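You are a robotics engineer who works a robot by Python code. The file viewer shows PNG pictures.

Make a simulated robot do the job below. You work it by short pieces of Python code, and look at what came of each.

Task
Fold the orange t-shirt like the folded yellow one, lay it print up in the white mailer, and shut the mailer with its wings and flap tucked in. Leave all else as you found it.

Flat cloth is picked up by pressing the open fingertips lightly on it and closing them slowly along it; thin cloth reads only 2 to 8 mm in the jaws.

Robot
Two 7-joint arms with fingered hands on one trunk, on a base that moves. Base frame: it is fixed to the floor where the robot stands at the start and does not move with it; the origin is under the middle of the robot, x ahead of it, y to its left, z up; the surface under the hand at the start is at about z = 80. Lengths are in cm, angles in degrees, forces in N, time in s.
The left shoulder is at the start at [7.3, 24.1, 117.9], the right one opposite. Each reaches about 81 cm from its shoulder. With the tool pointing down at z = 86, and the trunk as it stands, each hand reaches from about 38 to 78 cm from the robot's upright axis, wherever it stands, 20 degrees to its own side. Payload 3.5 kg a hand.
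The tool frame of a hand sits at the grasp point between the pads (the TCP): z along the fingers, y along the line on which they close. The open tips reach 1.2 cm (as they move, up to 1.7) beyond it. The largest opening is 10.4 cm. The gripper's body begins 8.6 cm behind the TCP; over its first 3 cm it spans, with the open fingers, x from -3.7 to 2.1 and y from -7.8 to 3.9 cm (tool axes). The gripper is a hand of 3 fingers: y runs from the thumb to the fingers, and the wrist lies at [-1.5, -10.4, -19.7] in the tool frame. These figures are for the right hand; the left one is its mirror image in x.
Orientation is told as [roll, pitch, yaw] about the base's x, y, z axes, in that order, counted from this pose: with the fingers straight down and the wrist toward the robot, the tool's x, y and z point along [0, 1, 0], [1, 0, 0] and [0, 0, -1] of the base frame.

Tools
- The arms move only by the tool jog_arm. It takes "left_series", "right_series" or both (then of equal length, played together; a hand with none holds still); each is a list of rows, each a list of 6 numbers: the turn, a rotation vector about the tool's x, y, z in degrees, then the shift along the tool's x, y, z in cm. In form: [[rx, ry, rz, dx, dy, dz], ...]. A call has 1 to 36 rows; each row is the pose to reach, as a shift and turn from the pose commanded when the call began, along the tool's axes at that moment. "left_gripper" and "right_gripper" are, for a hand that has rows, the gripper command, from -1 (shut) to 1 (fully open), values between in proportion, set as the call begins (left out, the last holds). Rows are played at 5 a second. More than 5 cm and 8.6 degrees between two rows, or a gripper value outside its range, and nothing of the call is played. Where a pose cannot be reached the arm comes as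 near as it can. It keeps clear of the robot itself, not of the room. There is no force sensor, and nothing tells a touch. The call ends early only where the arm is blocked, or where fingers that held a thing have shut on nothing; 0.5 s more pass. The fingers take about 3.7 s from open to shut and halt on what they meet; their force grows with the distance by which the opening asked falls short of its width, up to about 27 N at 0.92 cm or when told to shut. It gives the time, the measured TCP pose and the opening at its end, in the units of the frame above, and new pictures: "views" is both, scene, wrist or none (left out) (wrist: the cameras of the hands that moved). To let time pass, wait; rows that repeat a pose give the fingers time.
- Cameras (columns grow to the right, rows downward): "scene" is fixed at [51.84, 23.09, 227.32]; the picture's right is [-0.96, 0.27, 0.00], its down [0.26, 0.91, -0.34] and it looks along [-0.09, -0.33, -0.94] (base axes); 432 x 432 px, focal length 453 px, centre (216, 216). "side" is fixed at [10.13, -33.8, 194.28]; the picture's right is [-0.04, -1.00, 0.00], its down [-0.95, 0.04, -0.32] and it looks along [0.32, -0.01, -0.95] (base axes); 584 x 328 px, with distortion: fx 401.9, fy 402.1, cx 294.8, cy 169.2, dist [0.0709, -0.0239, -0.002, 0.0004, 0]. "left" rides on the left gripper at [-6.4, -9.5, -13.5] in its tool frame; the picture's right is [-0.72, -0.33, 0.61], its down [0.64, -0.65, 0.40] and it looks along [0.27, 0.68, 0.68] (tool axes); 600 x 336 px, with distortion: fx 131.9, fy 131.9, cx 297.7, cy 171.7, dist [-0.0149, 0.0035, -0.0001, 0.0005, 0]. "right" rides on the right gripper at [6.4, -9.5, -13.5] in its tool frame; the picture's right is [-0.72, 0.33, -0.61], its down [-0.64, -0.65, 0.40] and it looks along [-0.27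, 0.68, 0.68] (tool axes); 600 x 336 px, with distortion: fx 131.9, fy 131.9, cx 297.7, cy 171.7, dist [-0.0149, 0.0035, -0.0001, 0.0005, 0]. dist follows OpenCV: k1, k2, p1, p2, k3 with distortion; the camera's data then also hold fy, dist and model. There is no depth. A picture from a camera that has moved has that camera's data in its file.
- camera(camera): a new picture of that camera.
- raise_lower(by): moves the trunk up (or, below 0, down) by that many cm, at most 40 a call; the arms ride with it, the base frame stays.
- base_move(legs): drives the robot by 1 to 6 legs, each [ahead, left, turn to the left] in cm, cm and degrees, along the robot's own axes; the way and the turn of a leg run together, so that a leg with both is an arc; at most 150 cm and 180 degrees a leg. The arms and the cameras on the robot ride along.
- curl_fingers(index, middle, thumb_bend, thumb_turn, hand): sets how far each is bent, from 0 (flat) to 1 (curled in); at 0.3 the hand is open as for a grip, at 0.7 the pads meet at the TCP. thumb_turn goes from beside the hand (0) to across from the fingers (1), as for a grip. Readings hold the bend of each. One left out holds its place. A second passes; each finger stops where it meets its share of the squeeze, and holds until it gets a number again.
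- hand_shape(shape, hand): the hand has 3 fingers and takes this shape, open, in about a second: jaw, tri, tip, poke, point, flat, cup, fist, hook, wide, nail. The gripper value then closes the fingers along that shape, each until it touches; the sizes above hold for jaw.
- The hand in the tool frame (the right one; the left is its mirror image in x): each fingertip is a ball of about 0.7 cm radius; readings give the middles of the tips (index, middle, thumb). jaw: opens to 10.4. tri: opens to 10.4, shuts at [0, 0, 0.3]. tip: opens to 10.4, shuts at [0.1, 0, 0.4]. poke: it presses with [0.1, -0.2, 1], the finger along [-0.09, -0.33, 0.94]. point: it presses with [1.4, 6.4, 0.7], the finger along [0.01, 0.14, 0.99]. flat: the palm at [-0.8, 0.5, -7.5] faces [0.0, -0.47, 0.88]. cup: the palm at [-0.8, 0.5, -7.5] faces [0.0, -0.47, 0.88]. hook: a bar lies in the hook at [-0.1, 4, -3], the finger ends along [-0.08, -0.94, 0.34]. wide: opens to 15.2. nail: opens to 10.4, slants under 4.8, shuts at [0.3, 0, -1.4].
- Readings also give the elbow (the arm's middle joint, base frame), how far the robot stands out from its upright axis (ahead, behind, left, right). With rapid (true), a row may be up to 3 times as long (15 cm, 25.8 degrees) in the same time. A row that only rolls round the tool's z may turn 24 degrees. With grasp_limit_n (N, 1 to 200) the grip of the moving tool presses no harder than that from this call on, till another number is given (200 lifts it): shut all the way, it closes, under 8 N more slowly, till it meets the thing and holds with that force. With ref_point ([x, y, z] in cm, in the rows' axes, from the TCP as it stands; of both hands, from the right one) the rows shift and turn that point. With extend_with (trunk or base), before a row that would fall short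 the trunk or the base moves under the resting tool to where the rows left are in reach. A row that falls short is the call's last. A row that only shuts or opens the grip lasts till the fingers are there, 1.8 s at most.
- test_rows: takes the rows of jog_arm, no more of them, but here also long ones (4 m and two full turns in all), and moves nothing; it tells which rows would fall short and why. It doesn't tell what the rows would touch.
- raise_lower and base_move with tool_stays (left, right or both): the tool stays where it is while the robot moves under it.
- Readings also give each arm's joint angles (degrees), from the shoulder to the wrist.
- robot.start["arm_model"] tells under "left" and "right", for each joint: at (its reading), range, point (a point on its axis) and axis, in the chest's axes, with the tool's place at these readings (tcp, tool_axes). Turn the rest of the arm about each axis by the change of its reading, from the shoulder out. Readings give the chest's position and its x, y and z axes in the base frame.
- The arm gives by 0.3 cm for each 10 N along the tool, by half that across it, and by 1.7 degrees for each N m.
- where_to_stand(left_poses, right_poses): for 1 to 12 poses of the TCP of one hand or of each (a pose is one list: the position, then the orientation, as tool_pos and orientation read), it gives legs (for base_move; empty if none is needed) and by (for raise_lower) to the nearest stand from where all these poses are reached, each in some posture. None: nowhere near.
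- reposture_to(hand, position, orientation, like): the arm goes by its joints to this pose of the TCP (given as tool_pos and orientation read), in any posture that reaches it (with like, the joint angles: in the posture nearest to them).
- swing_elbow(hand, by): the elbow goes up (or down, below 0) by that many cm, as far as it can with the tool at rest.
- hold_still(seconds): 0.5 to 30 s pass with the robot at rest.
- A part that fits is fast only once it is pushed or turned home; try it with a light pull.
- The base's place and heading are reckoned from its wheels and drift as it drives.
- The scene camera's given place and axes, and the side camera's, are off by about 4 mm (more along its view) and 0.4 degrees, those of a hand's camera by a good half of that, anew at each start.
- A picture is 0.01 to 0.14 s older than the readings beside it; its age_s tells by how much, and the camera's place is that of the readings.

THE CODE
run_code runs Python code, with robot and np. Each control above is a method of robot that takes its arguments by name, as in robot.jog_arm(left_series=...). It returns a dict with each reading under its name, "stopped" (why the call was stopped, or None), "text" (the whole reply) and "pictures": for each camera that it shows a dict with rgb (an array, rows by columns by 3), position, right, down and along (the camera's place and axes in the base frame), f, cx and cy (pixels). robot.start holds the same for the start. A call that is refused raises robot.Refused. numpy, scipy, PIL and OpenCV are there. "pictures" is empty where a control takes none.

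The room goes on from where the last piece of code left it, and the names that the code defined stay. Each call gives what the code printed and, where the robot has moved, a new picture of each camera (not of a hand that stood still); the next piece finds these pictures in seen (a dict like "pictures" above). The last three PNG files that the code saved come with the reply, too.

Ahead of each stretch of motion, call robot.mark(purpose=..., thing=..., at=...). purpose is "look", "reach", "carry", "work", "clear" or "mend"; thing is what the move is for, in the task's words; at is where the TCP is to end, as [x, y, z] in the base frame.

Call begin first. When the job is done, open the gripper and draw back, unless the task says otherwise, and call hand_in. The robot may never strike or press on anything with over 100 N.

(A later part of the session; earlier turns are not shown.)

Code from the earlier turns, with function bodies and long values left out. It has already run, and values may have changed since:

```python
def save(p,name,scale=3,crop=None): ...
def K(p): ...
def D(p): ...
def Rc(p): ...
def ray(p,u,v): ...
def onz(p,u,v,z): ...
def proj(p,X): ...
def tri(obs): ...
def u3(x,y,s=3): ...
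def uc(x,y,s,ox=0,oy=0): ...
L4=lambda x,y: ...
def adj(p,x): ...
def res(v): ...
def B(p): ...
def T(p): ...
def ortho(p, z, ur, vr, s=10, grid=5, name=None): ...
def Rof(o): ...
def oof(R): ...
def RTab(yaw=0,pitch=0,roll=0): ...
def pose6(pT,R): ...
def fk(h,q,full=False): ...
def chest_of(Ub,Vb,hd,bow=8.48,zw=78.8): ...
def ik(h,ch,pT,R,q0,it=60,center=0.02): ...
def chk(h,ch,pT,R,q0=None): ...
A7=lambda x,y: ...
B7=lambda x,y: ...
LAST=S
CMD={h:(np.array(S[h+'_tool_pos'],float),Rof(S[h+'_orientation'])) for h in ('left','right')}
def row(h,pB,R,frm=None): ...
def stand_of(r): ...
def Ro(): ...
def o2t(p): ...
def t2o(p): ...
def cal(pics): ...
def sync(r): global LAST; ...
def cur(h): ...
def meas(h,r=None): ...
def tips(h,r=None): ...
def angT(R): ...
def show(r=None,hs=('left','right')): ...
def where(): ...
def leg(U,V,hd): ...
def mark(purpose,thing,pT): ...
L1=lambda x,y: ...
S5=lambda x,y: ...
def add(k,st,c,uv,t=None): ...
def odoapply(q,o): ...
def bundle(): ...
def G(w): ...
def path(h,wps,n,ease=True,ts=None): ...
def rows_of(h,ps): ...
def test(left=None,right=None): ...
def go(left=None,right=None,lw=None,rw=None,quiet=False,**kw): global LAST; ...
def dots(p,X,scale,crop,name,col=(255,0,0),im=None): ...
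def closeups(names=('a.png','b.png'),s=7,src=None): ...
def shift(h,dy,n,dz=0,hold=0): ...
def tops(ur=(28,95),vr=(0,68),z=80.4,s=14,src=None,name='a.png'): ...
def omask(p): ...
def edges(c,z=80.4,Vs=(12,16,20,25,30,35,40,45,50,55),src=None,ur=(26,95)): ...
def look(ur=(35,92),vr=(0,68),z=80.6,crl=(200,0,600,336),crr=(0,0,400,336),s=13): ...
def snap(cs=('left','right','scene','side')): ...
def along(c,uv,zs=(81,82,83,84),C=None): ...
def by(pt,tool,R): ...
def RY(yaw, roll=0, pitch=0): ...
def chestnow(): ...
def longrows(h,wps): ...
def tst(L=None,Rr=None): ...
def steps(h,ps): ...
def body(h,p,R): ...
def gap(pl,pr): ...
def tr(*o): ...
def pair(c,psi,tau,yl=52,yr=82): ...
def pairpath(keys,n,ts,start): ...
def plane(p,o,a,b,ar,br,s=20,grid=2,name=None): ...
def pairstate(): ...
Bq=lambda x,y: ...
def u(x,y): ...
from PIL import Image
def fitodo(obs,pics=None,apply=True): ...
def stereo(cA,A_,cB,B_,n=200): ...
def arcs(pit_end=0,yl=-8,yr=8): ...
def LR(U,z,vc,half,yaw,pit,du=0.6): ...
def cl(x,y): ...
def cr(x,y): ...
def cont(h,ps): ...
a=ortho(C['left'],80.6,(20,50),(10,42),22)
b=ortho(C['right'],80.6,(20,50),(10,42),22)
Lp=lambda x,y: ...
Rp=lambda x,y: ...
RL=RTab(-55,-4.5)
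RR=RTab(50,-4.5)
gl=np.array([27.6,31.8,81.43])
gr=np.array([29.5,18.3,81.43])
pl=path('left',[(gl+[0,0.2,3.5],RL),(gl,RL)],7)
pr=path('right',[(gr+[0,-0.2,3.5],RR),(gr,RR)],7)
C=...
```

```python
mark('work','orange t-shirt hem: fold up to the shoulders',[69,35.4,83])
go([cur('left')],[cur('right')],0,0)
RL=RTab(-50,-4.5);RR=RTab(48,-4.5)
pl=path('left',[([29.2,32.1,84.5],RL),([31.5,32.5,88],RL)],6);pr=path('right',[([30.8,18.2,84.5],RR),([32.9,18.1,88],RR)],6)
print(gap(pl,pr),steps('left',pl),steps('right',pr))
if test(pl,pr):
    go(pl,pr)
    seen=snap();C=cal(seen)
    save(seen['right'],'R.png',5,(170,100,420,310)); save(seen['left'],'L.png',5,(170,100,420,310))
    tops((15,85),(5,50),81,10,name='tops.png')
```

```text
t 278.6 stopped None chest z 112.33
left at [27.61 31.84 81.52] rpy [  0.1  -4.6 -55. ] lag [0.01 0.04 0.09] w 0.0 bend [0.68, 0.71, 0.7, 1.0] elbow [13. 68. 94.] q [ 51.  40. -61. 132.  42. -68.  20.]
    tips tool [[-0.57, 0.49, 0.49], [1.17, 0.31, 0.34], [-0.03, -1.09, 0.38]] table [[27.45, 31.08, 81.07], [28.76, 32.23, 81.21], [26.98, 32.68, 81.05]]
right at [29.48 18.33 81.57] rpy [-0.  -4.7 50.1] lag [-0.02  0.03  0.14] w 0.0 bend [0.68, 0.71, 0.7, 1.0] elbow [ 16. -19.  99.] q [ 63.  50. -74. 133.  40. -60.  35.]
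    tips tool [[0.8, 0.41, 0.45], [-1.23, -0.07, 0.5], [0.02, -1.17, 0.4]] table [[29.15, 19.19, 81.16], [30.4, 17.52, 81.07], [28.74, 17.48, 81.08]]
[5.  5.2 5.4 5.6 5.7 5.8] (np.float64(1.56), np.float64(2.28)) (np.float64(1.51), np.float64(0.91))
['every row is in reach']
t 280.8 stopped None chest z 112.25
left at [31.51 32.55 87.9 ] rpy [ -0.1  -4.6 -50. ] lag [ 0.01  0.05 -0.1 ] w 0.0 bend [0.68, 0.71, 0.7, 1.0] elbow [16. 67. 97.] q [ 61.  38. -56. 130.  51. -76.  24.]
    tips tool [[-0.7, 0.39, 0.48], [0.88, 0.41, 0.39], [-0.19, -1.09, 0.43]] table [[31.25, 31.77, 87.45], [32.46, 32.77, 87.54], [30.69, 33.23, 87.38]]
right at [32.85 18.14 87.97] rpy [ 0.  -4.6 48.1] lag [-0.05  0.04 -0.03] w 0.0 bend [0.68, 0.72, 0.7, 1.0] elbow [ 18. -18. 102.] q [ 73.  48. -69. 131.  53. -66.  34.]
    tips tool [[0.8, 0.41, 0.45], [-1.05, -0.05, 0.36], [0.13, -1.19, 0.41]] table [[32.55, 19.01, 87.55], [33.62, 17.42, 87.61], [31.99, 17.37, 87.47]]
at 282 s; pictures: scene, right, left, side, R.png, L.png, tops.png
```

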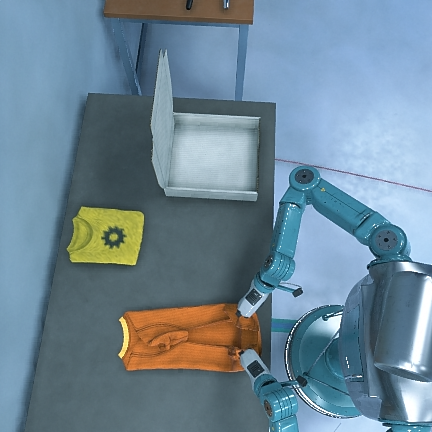

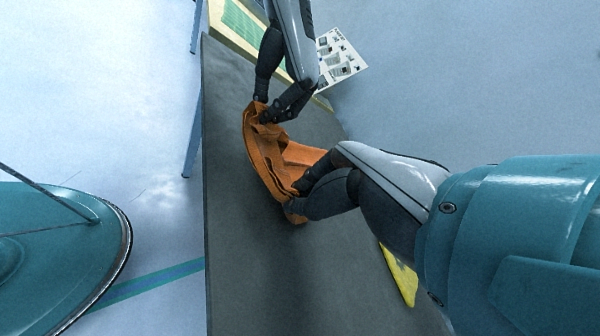

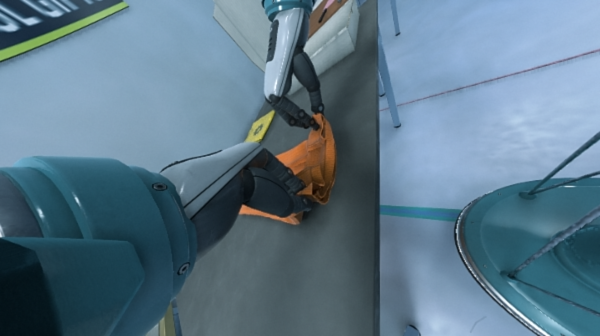

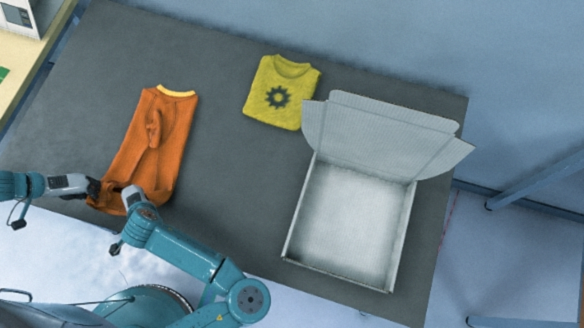

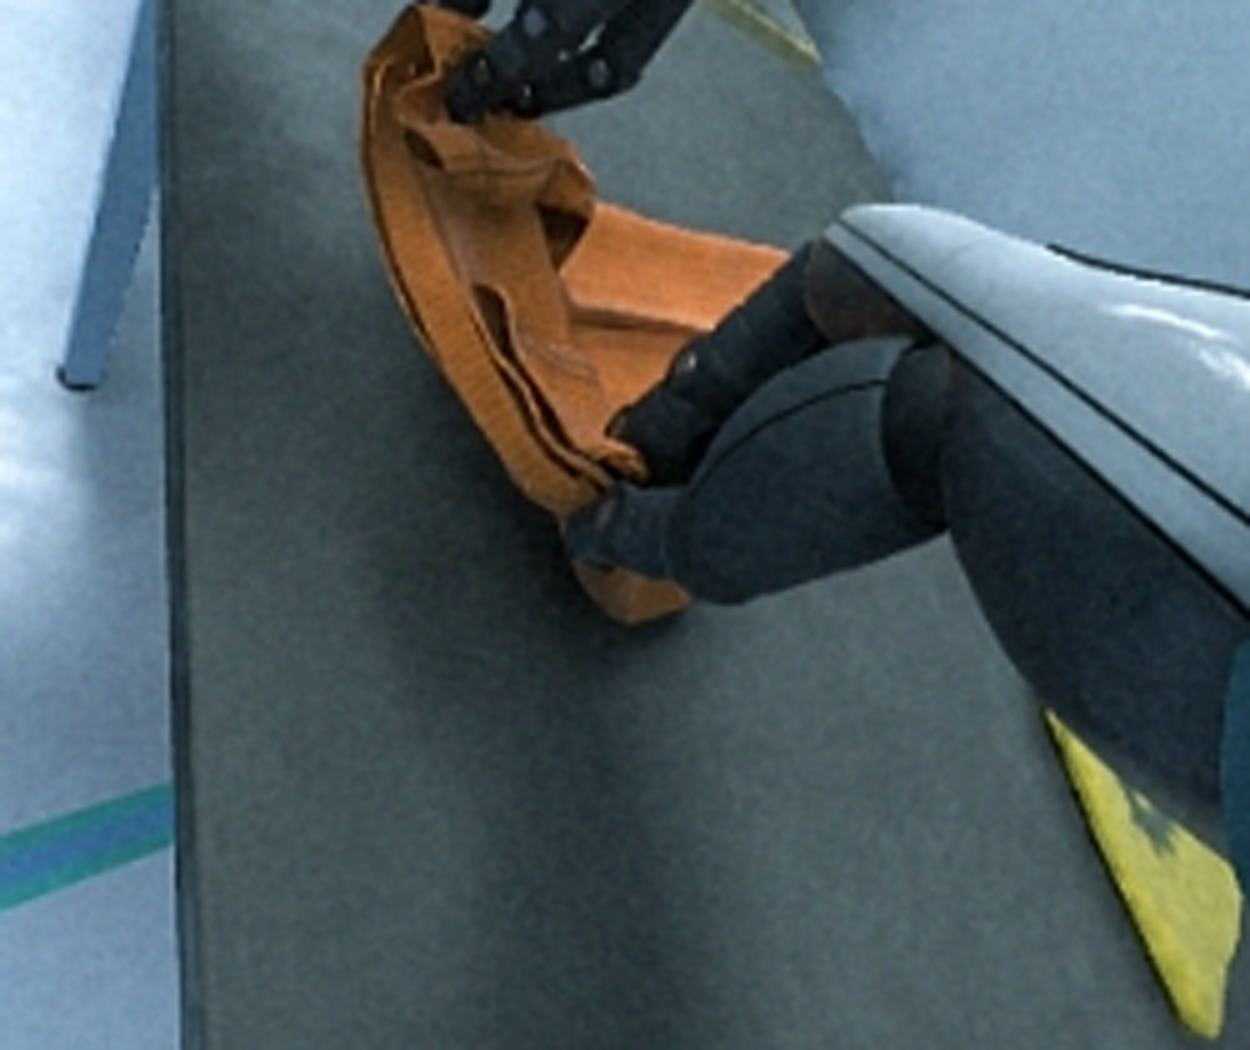

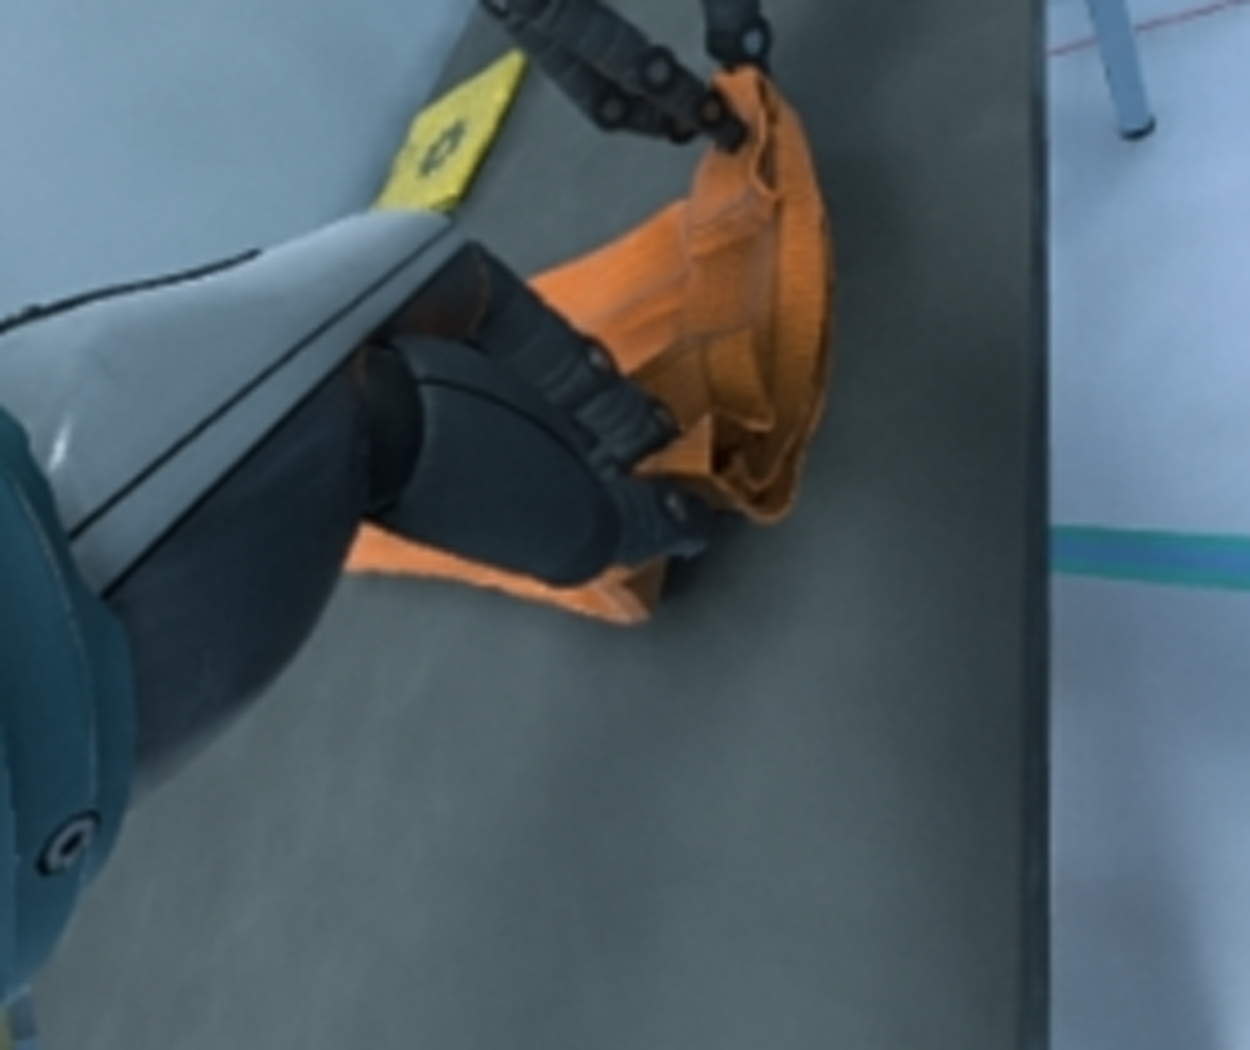

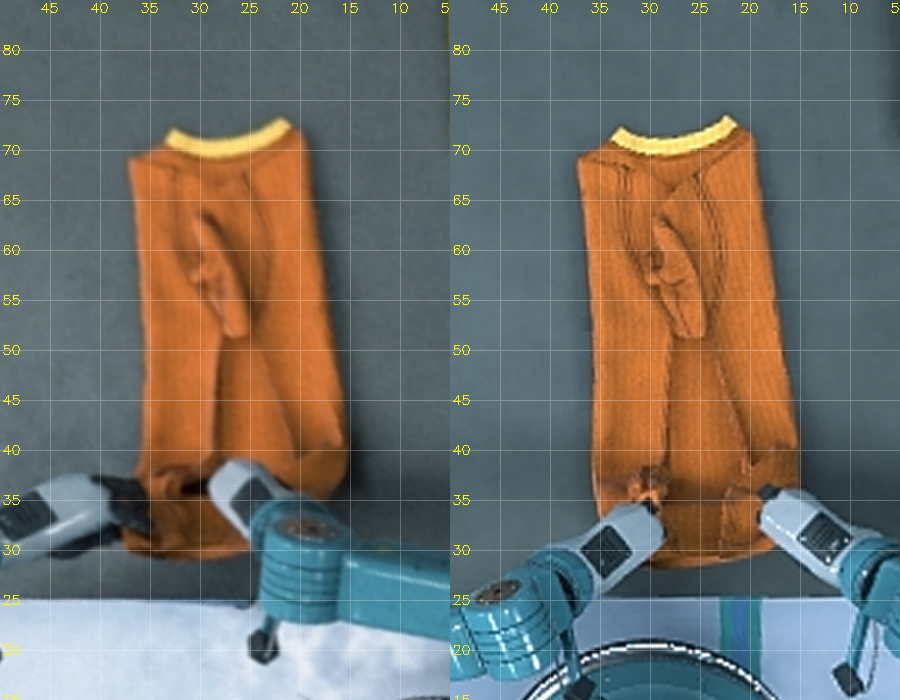

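```python
def LRh(U,z,vc,half,yl,yr,pit,du=0.8): return ([U-du,vc+half,z],RY(-yl,0,pit)),([U+du,vc-half,z],RY(yr,0,pit))
w1=LRh(36.0,93.5,25.2,7.4,46,48,0);w2=LRh(41,97,25.5,7.4,42,48,4)
pl=path('left',[w1[0],w2[0]],8);pr=path('right',[w1[1],w2[1]],8)
print(gap(pl,pr),steps('left',pl),steps('right',pr))
if test(pl,pr):
    go(pl,pr)
    p,hd=where();lg=leg(p[0]+16.5,p[1]+1.6,hd);print(lg)
    r=robot.base_move(legs=[lg]);sync(r);show();print(where())
    seen=snap();C=cal(seen)
    save(seen['right'],'R.png',3); save(seen['left'],'L.png',3)
    tops((15,85),(5,50),81,10,name='tops.png')
```

```text
[5.7 5.6 5.6 5.5 5.5 5.6 5.6 5.7] (np.float64(1.91), np.float64(1.68)) (np.float64(1.94), np.float64(1.22))
['every row is in reach']
t 288.8 stopped None chest z 112.25
left at [40.21 32.93 96.97] rpy [ -2.8   3.  -42.1] lag [ 0.01  0.03 -0.03] w 0.0 bend [0.68, 0.71, 0.7, 1.0] elbow [ 23.  62. 103.] q [ 80.  26. -51. 105.  65. -89.  22.]
    tips tool [[-0.7, 0.39, 0.48], [0.88, 0.41, 0.39], [-0.19, -1.09, 0.43]] table [[40.0, 32.14, 96.5], [41.08, 33.3, 96.52], [39.25, 33.51, 96.61]]
right at [41.82 18.12 96.95] rpy [ 3.   2.5 48.3] lag [ 0.02  0.02 -0.05] w 0.0 bend [0.69, 0.72, 0.7, 1.0] elbow [ 24. -13. 107.] q [ 89.  36. -63. 103.  77. -77.  17.]
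    tips tool [[0.74, 0.47, 0.51], [-1.06, 0.0, 0.33], [0.13, -1.19, 0.41]] table [[41.55, 18.96, 96.46], [42.59, 17.41, 96.57], [40.9, 17.32, 96.6]]
[16.533741243468548, 1.2022481000306025, 0.0]
t 290.7 stopped None chest z 112.24
left at [56.27 34.48 96.91] rpy [ -2.8   3.  -42.3] lag [0. 0. 0.] w 0.0 bend [0.68, 0.71, 0.7, 1.0] elbow [ 39.  64. 103.] q [ 80.  26. -51. 105.  65. -89.  22.]
    tips tool [[-0.7, 0.39, 0.48], [0.88, 0.41, 0.39], [-0.19, -1.09, 0.43]] table [[56.06, 33.7, 96.44], [57.14, 34.86, 96.46], [55.31, 35.07, 96.55]]
right at [57.82 19.65 96.94] rpy [ 3.1  2.6 48.1] lag [0. 0. 0.] w 0.0 bend [0.69, 0.72, 0.7, 1.0] elbow [ 40. -12. 107.] q [ 89.  36. -63. 103.  77. -77.  17.]
    tips tool [[0.74, 0.47, 0.51], [-1.06, 0.0, 0.33], [0.13, -1.19, 0.41]] table [[57.54, 20.49, 96.45], [58.58, 18.94, 96.55], [56.9, 18.85, 96.59]]
(array([ 3.55, 27.35]), np.float64(1.4797046932273332))
at 292 s; pictures: scene, right, left, side, R.png, L.png, tops.png
```

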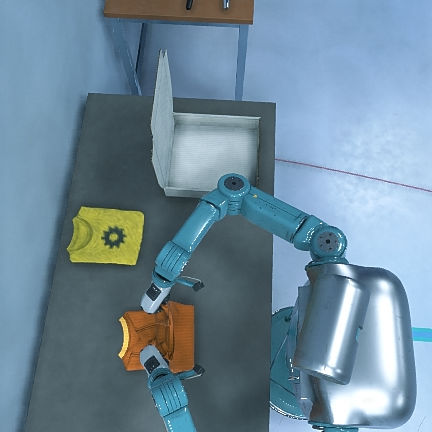

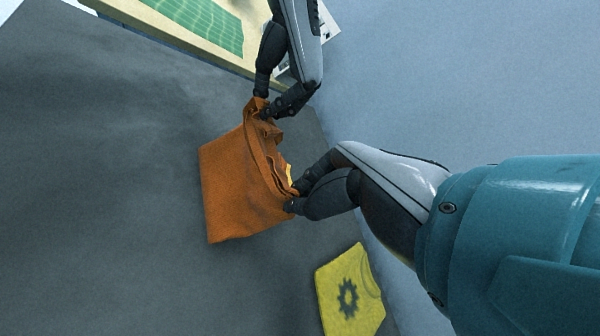

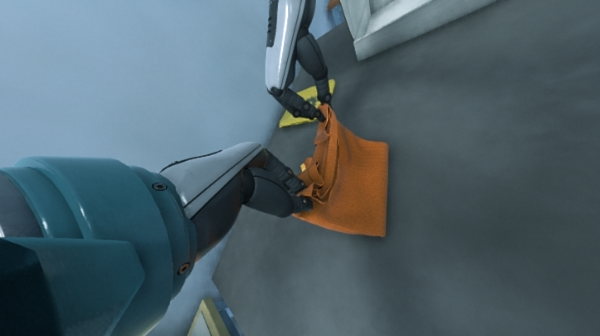

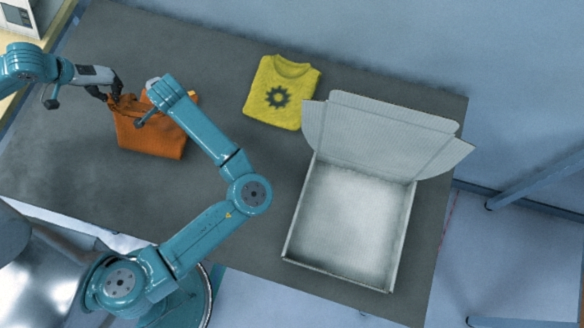

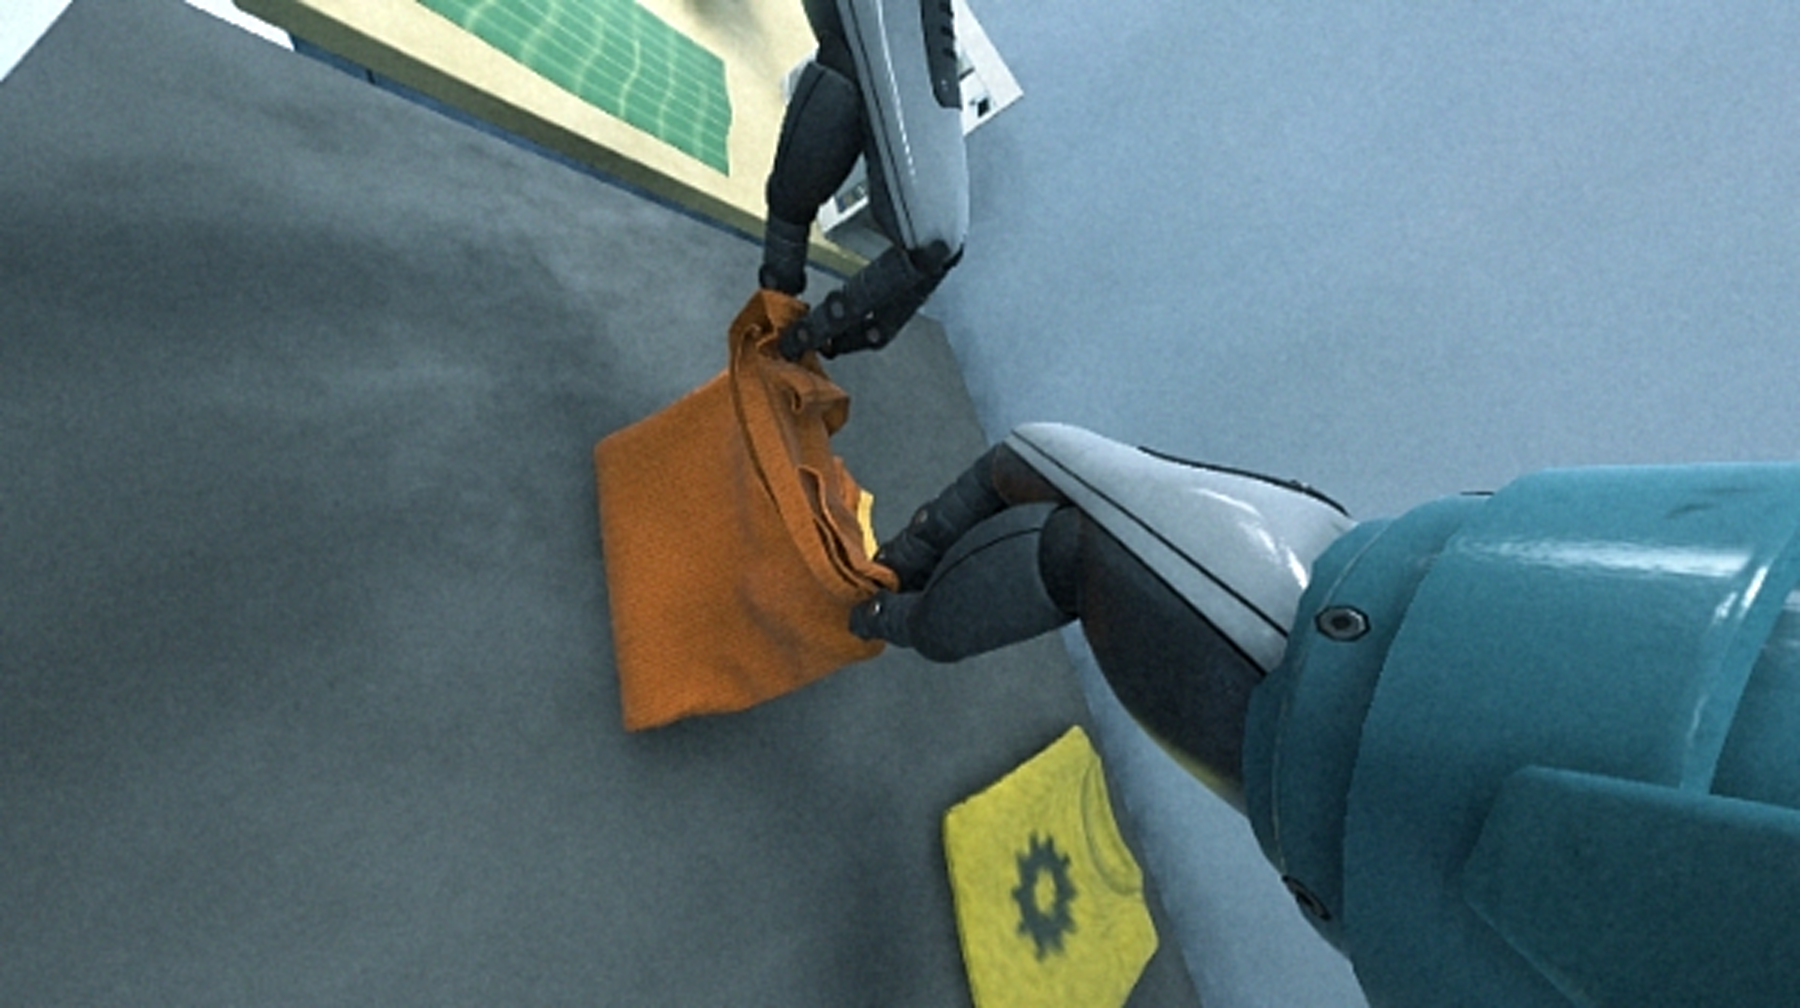

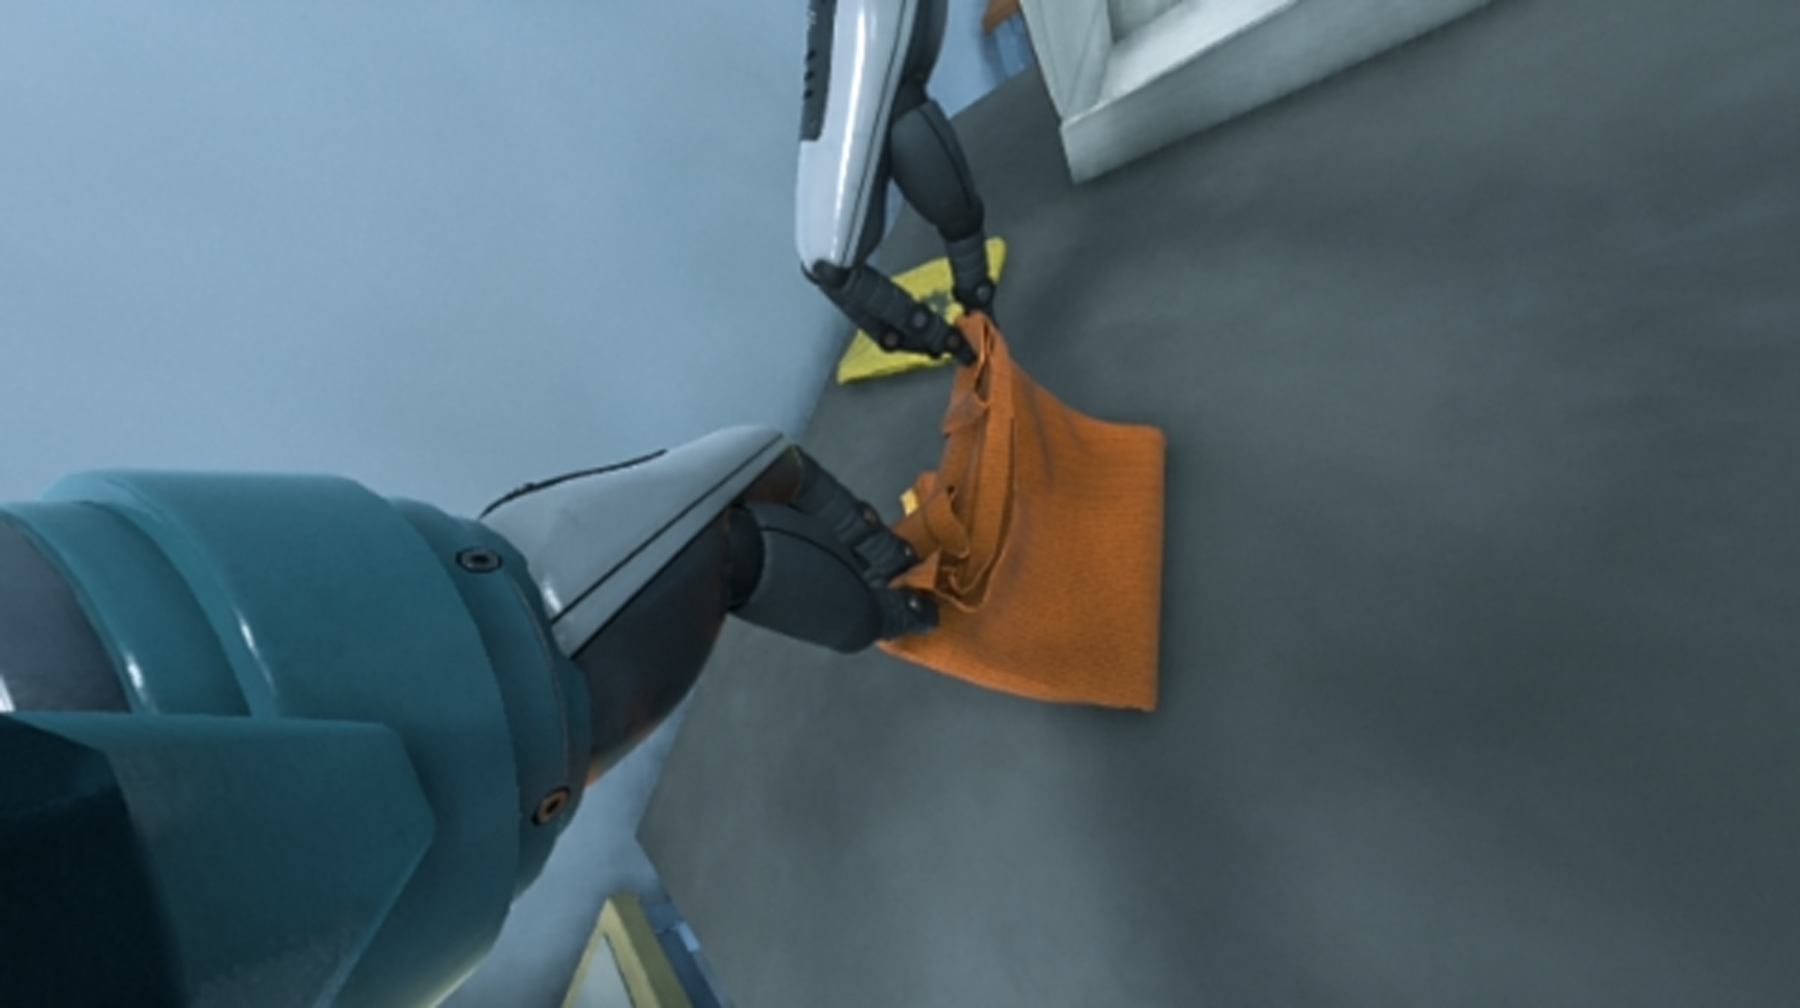

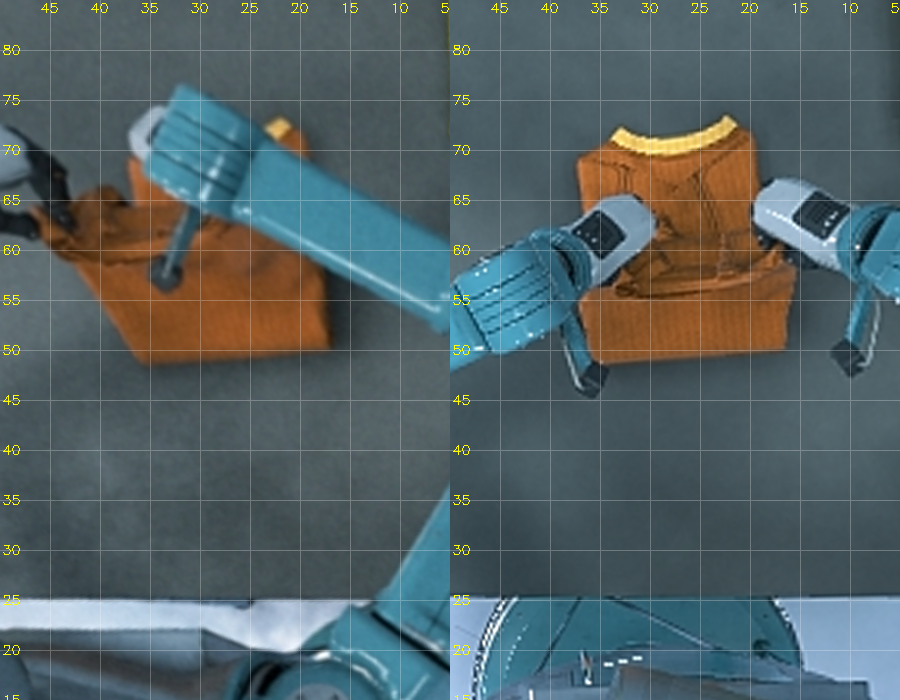

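```python
for pit in (18,24,30,36):
  for yl,yr in((42,48),(55,60)):
    w=LRh(67.0,84,28.0,7.8,yl,yr,pit)
    print(pit,yl,gap([w[0]],[w[1]]));tst([w[0]],[w[1]])
print({k:v for k,v in LAST.items() if 'chest' in k or 'stands' in k or 'out' in k})
```

```text
18 42 [6.4]
['every row is in reach']
18 55 [5.6]
['every row is in reach']
24 42 [6.4]
['every row is in reach']
24 55 [5.6]
['right hand would fall short: row 1 (row 1: the arm is stretched; short by 1.0 cm and 1.0 degrees; the last pose is in reach with the trunk moved by -15.0 cm; with extend_with the robot looks for a place from which the rows are in reach)']
30 42 [6.5]
['left hand would fall short: row 1 (row 1: the arm is stretched; short by 0.4 cm and 1.0 degrees; the last pose is in reach with the trunk moved by -15.0 cm; with extend_with the robot looks for a place from which the rows are in reach)', 'right hand would fall short: row 1 (row 1: the arm is stretched; short by 1.4 cm and 2.0 degrees; the last pose is in reach with the trunk moved by -15.0 cm; with extend_with the robot looks for a place from which the rows are in reach)']
30 55 [5.6]
['left hand would fall short: row 1 (row 1: the arm is stretched; short by 1.5 cm and 3.0 degrees; the last pose is in reach with the trunk moved by -15.0 cm; with extend_with the robot looks for a place from which the rows are in reach)', 'right hand would fall short: row 1 (row 1: the arm is stretched; short by 2.4 cm and 4.0 degrees; the last pose is in reach with the trunk moved by -20.0 cm; with extend_with the robot looks for a place from which the rows are in reach)']
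36 42 [6.5]
['left hand would fall short: row 1 (row 1: the arm is stretched; short by 1.8 cm and 3.0 degrees; the last pose is in reach with the trunk moved by -5.0 cm; with extend_with the robot looks for a place from which the rows are in reach)', 'right hand would fall short: row 1 (row 1: the arm is stretched; short by 2.7 cm and 5.0 degrees; the last pose is in reach with the trunk moved by -20.0 cm; with extend_with the robot looks for a place from which the rows are in reach)']
36 55 [5.6]
['left hand would fall short: row 1 (row 1: the arm is stretched; short by 2.7 cm and 6.0 degrees; the last pose is in reach with the trunk moved by -10.0 cm; with extend_with the robot looks for a place from which the rows are in reach)', 'right hand would fall short: row 1 (row 1: the arm is stretched; short by 3.6 cm and 7.0 degrees; the last pose is in reach with the trunk moved by -15.0 cm; with extend_with the robot looks for a place from which the rows are in reach)']
{'stands out': [59.0, 24.0, 43.0, 47.0], 'chest position': [19.86, 22.47, 112.24], 'chest axes': [[0.9286, -0.3097, -0.2046], [0.3164, 0.9486, 0.0], [0.194, -0.0647, 0.9789]]}
at 298 s; pictures: scene, side
```

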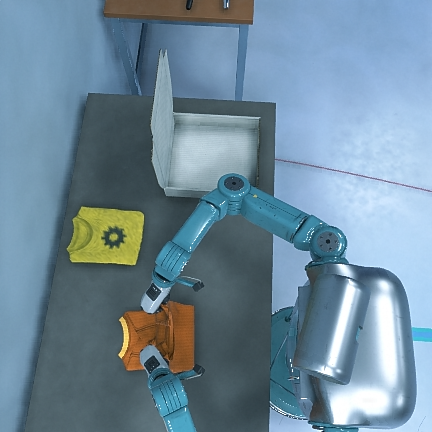

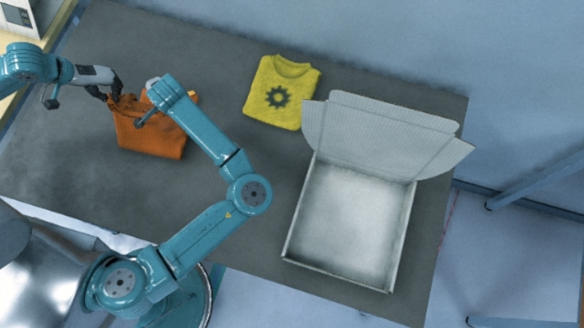

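```python
w1=LRh(62.3,91.8,27.6,7.7,42,46,15);w2=LRh(65.8,86.3,27.95,7.85,42,46,22);w3=LRh(66.9,83.2,28.05,7.85,42,46,23)
pl=path('left',[w1[0],w2[0],w3[0]],12);pr=path('right',[w1[1],w2[1],w3[1]],12)
print(gap(pl,pr),steps('left',pl),steps('right',pr))
if test(pl,pr):
    go(pl,pr)
    seen=snap();C=cal(seen)
    save(seen['right'],'R.png',4,(120,60,450,310)); save(seen['left'],'L.png',4,(150,60,480,310))
    tops((40,85),(8,48),81.5,16,name='tops.png')
```

```text
[5.8 5.9 6.  6.2 6.3 6.4 6.5 6.6 6.6 6.6 6.6 6.6] (np.float64(1.8), np.float64(2.32)) (np.float64(1.8), np.float64(2.37))
['every row is in reach']
t 305.7 stopped None chest z 112.26
left at [66.08 35.81 83.25] rpy [-15.8  16.8 -44.4] lag [-0.02 -0.09  0.05] w 0.0 bend [0.69, 0.71, 0.7, 1.0] elbow [ 41.  54. 103.] q [ 81.   8. -54.  43.  71. -80. -12.]
    tips tool [[-0.7, 0.39, 0.48], [0.93, 0.28, 0.39], [-0.19, -1.09, 0.43]] table [[65.73, 35.03, 82.88], [66.7, 36.31, 82.57], [65.05, 36.4, 83.22]]
right at [67.68 20.26 83.23] rpy [17.  15.7 48.5] lag [-0.02  0.06  0.03] w 0.0 bend [0.69, 0.72, 0.7, 1.0] elbow [ 43.   3. 105.] q [ 87.   8. -65.  34.  85. -76. -20.]
    tips tool [[0.74, 0.47, 0.51], [-1.0, -0.04, 0.29], [0.13, -1.19, 0.41]] table [[67.29, 21.11, 82.84], [68.2, 19.54, 82.69], [66.67, 19.5, 83.21]]
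at 306 s; pictures: scene, right, left, side, R.png, L.png, tops.png
```

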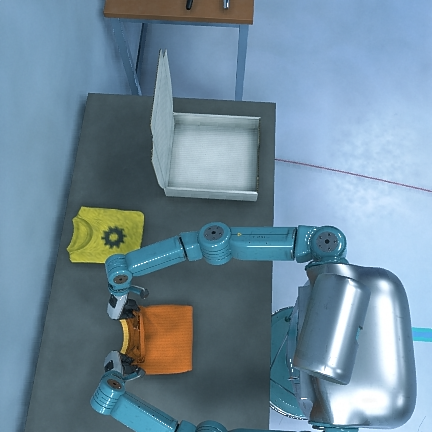

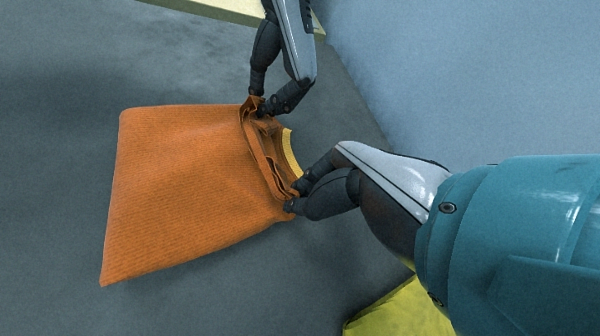

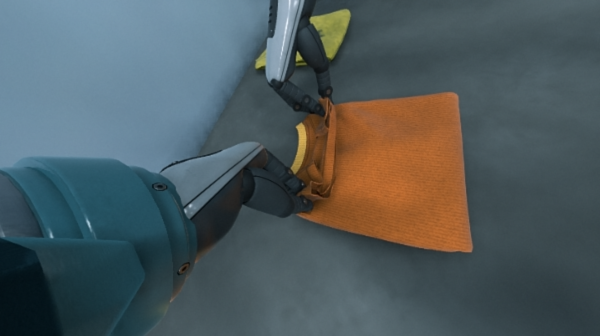

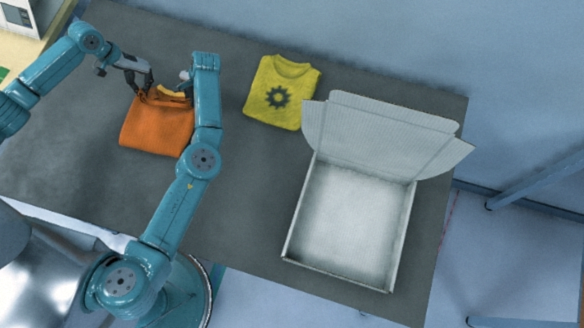

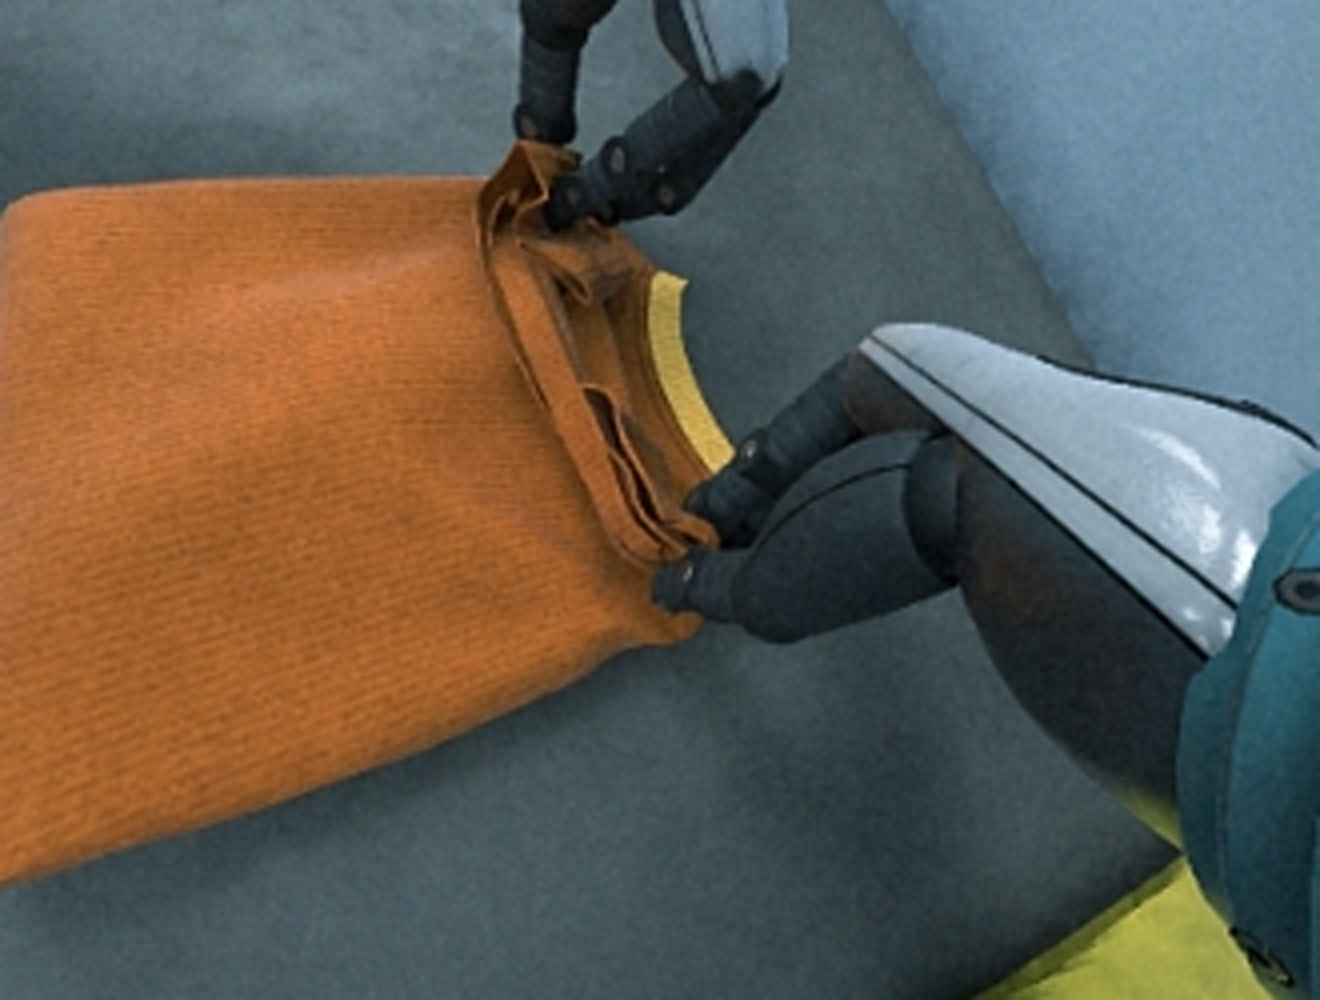

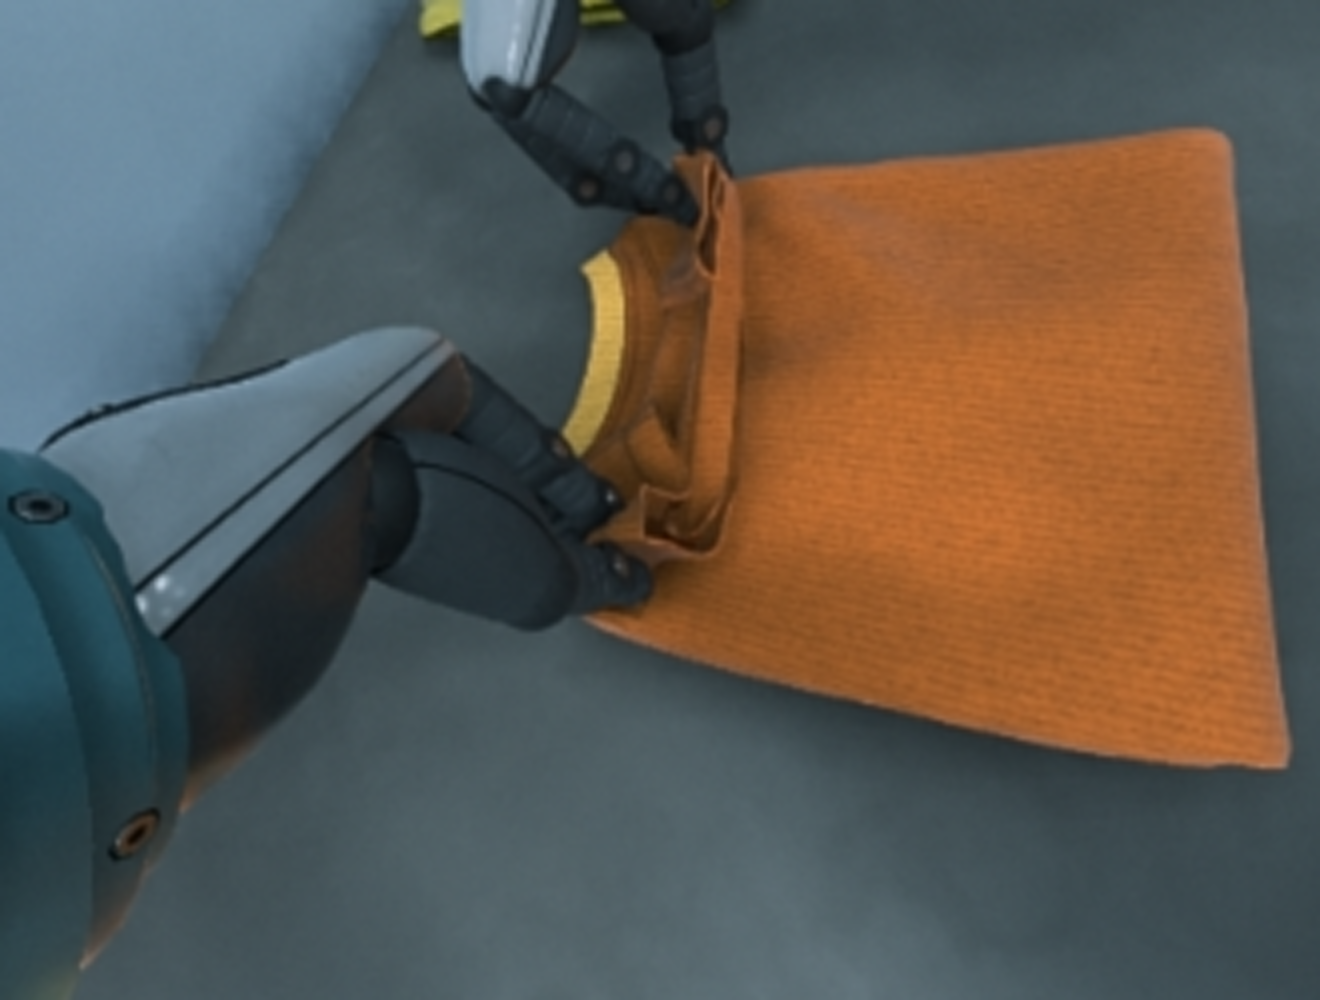

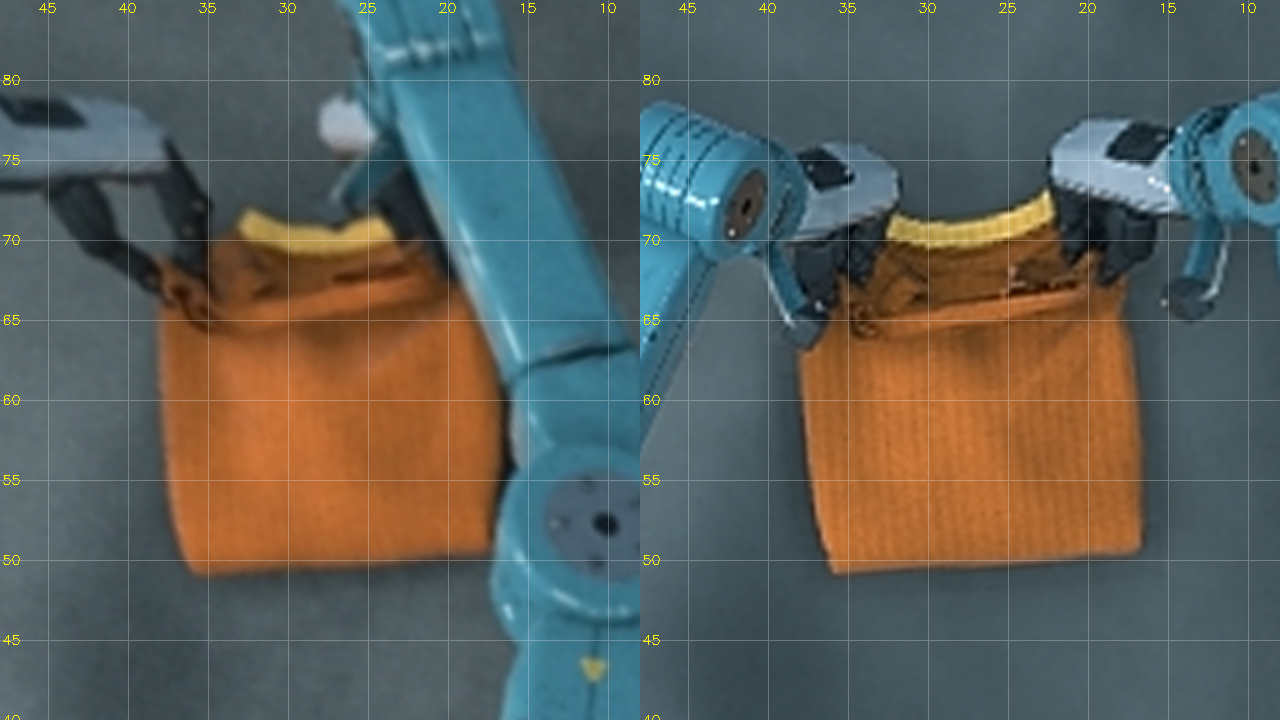

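```python
for yaw,roll,half in((25,8,6.4),(20,10,6.4),(15,12,6.4),(10,15,6.4),(20,6,6.6)):
    print(yaw,roll,half,gap([([68,28.3+half,82],RY(-yaw+5,-roll,5))],[([69.3,28.3-half,82],RY(yaw+5,roll,5))]))
pl0,Rl0=cur('left');pr0,Rr0=cur('right')
RL=RY(-18,-9,5);RR=RY(27,9,5)
a=[(pl0+[0.2,0,0.05],Rl0),(pl0+[0.5,0,0.1],Rl0),(pl0+[0.9,-0.1,0.2],Rl0)]
b=[(pr0+[0.2,0,0.05],Rr0),(pr0+[0.5,0.1,0.1],Rr0),(pr0+[0.9,0.2,0.2],Rr0)]
sv=dict(CMD);cont('left',a);cont('right',b)
a2=path('left',[(pl0+[3.2,-0.5,0.9],RY(-36,-2,15)),([69.6,35,87.5],RL)],9)
b2=path('right',[(pr0+[3.2,1.0,0.9],RY(40,2,15)),([71,21.8,87.5],RR)],9)
CMD.update(sv);pl=a+a2;pr=b+b2
print(gap(pl,pr),steps('left',pl),steps('right',pr),test(pl,pr))
```

```text
25 8 6.4 [7.2]
20 10 6.4 [7.4]
15 12 6.4 [6.6]
10 15 6.4 [6.3]
20 6 6.6 [5.8]
['every row is in reach']
[6.6 6.5 6.3 6.2 6.  6.  6.2 6.5 6.8 7.3 7.7 8.1] (np.float64(0.93), np.float64(4.11)) (np.float64(0.88), np.float64(3.58)) True
at 306 s; pictures: scene, side
```

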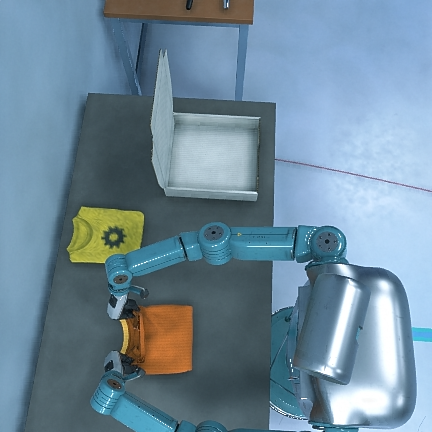

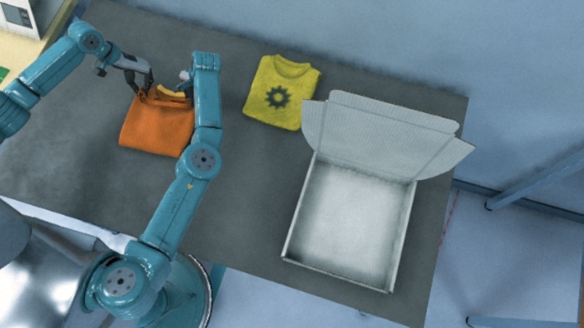

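```python
mark('clear','orange t-shirt hem',[69.6,35,87.5])
go(pl,pr,4.4,4.4)
seen=snap();C=cal(seen)
save(seen['right'],'R.png',4,(120,60,450,310)); save(seen['left'],'L.png',4,(150,60,480,310))
tops((40,85),(8,48),81.5,16,name='tops.png')
```

```text
t 309.4 stopped None chest z 112.22
left at [69.57 34.97 87.59] rpy [-10.1   2.  -18.4] lag [-0.03 -0.03  0.09] w 4.5 bend [0.53, 0.53, 0.53, 1.0] elbow [ 40.  59. 101.] q [ 77.  17. -55.  72.  52. -70.  27.]
    tips tool [[-0.59, 2.89, 0.38], [1.11, 2.92, 0.43], [0.07, -2.97, 0.27]] table [[72.1, 33.45, 87.22], [72.64, 35.02, 86.87], [66.76, 35.93, 87.42]]
right at [71.   21.81 87.52] rpy [10.1  0.4 27.6] lag [0.   0.01 0.02] w 4.5 bend [0.53, 0.53, 0.53, 1.0] elbow [ 42.  -4. 104.] q [ 85.  22. -70.  67.  69. -59.  19.]
    tips tool [[0.61, 2.88, 0.43], [-1.1, 2.88, 0.39], [-0.04, -2.99, 0.3]] table [[73.24, 23.74, 87.18], [74.02, 22.24, 86.92], [68.34, 20.43, 87.24]]
at 309 s; pictures: scene, right, left, side, R.png, L.png, tops.png
```

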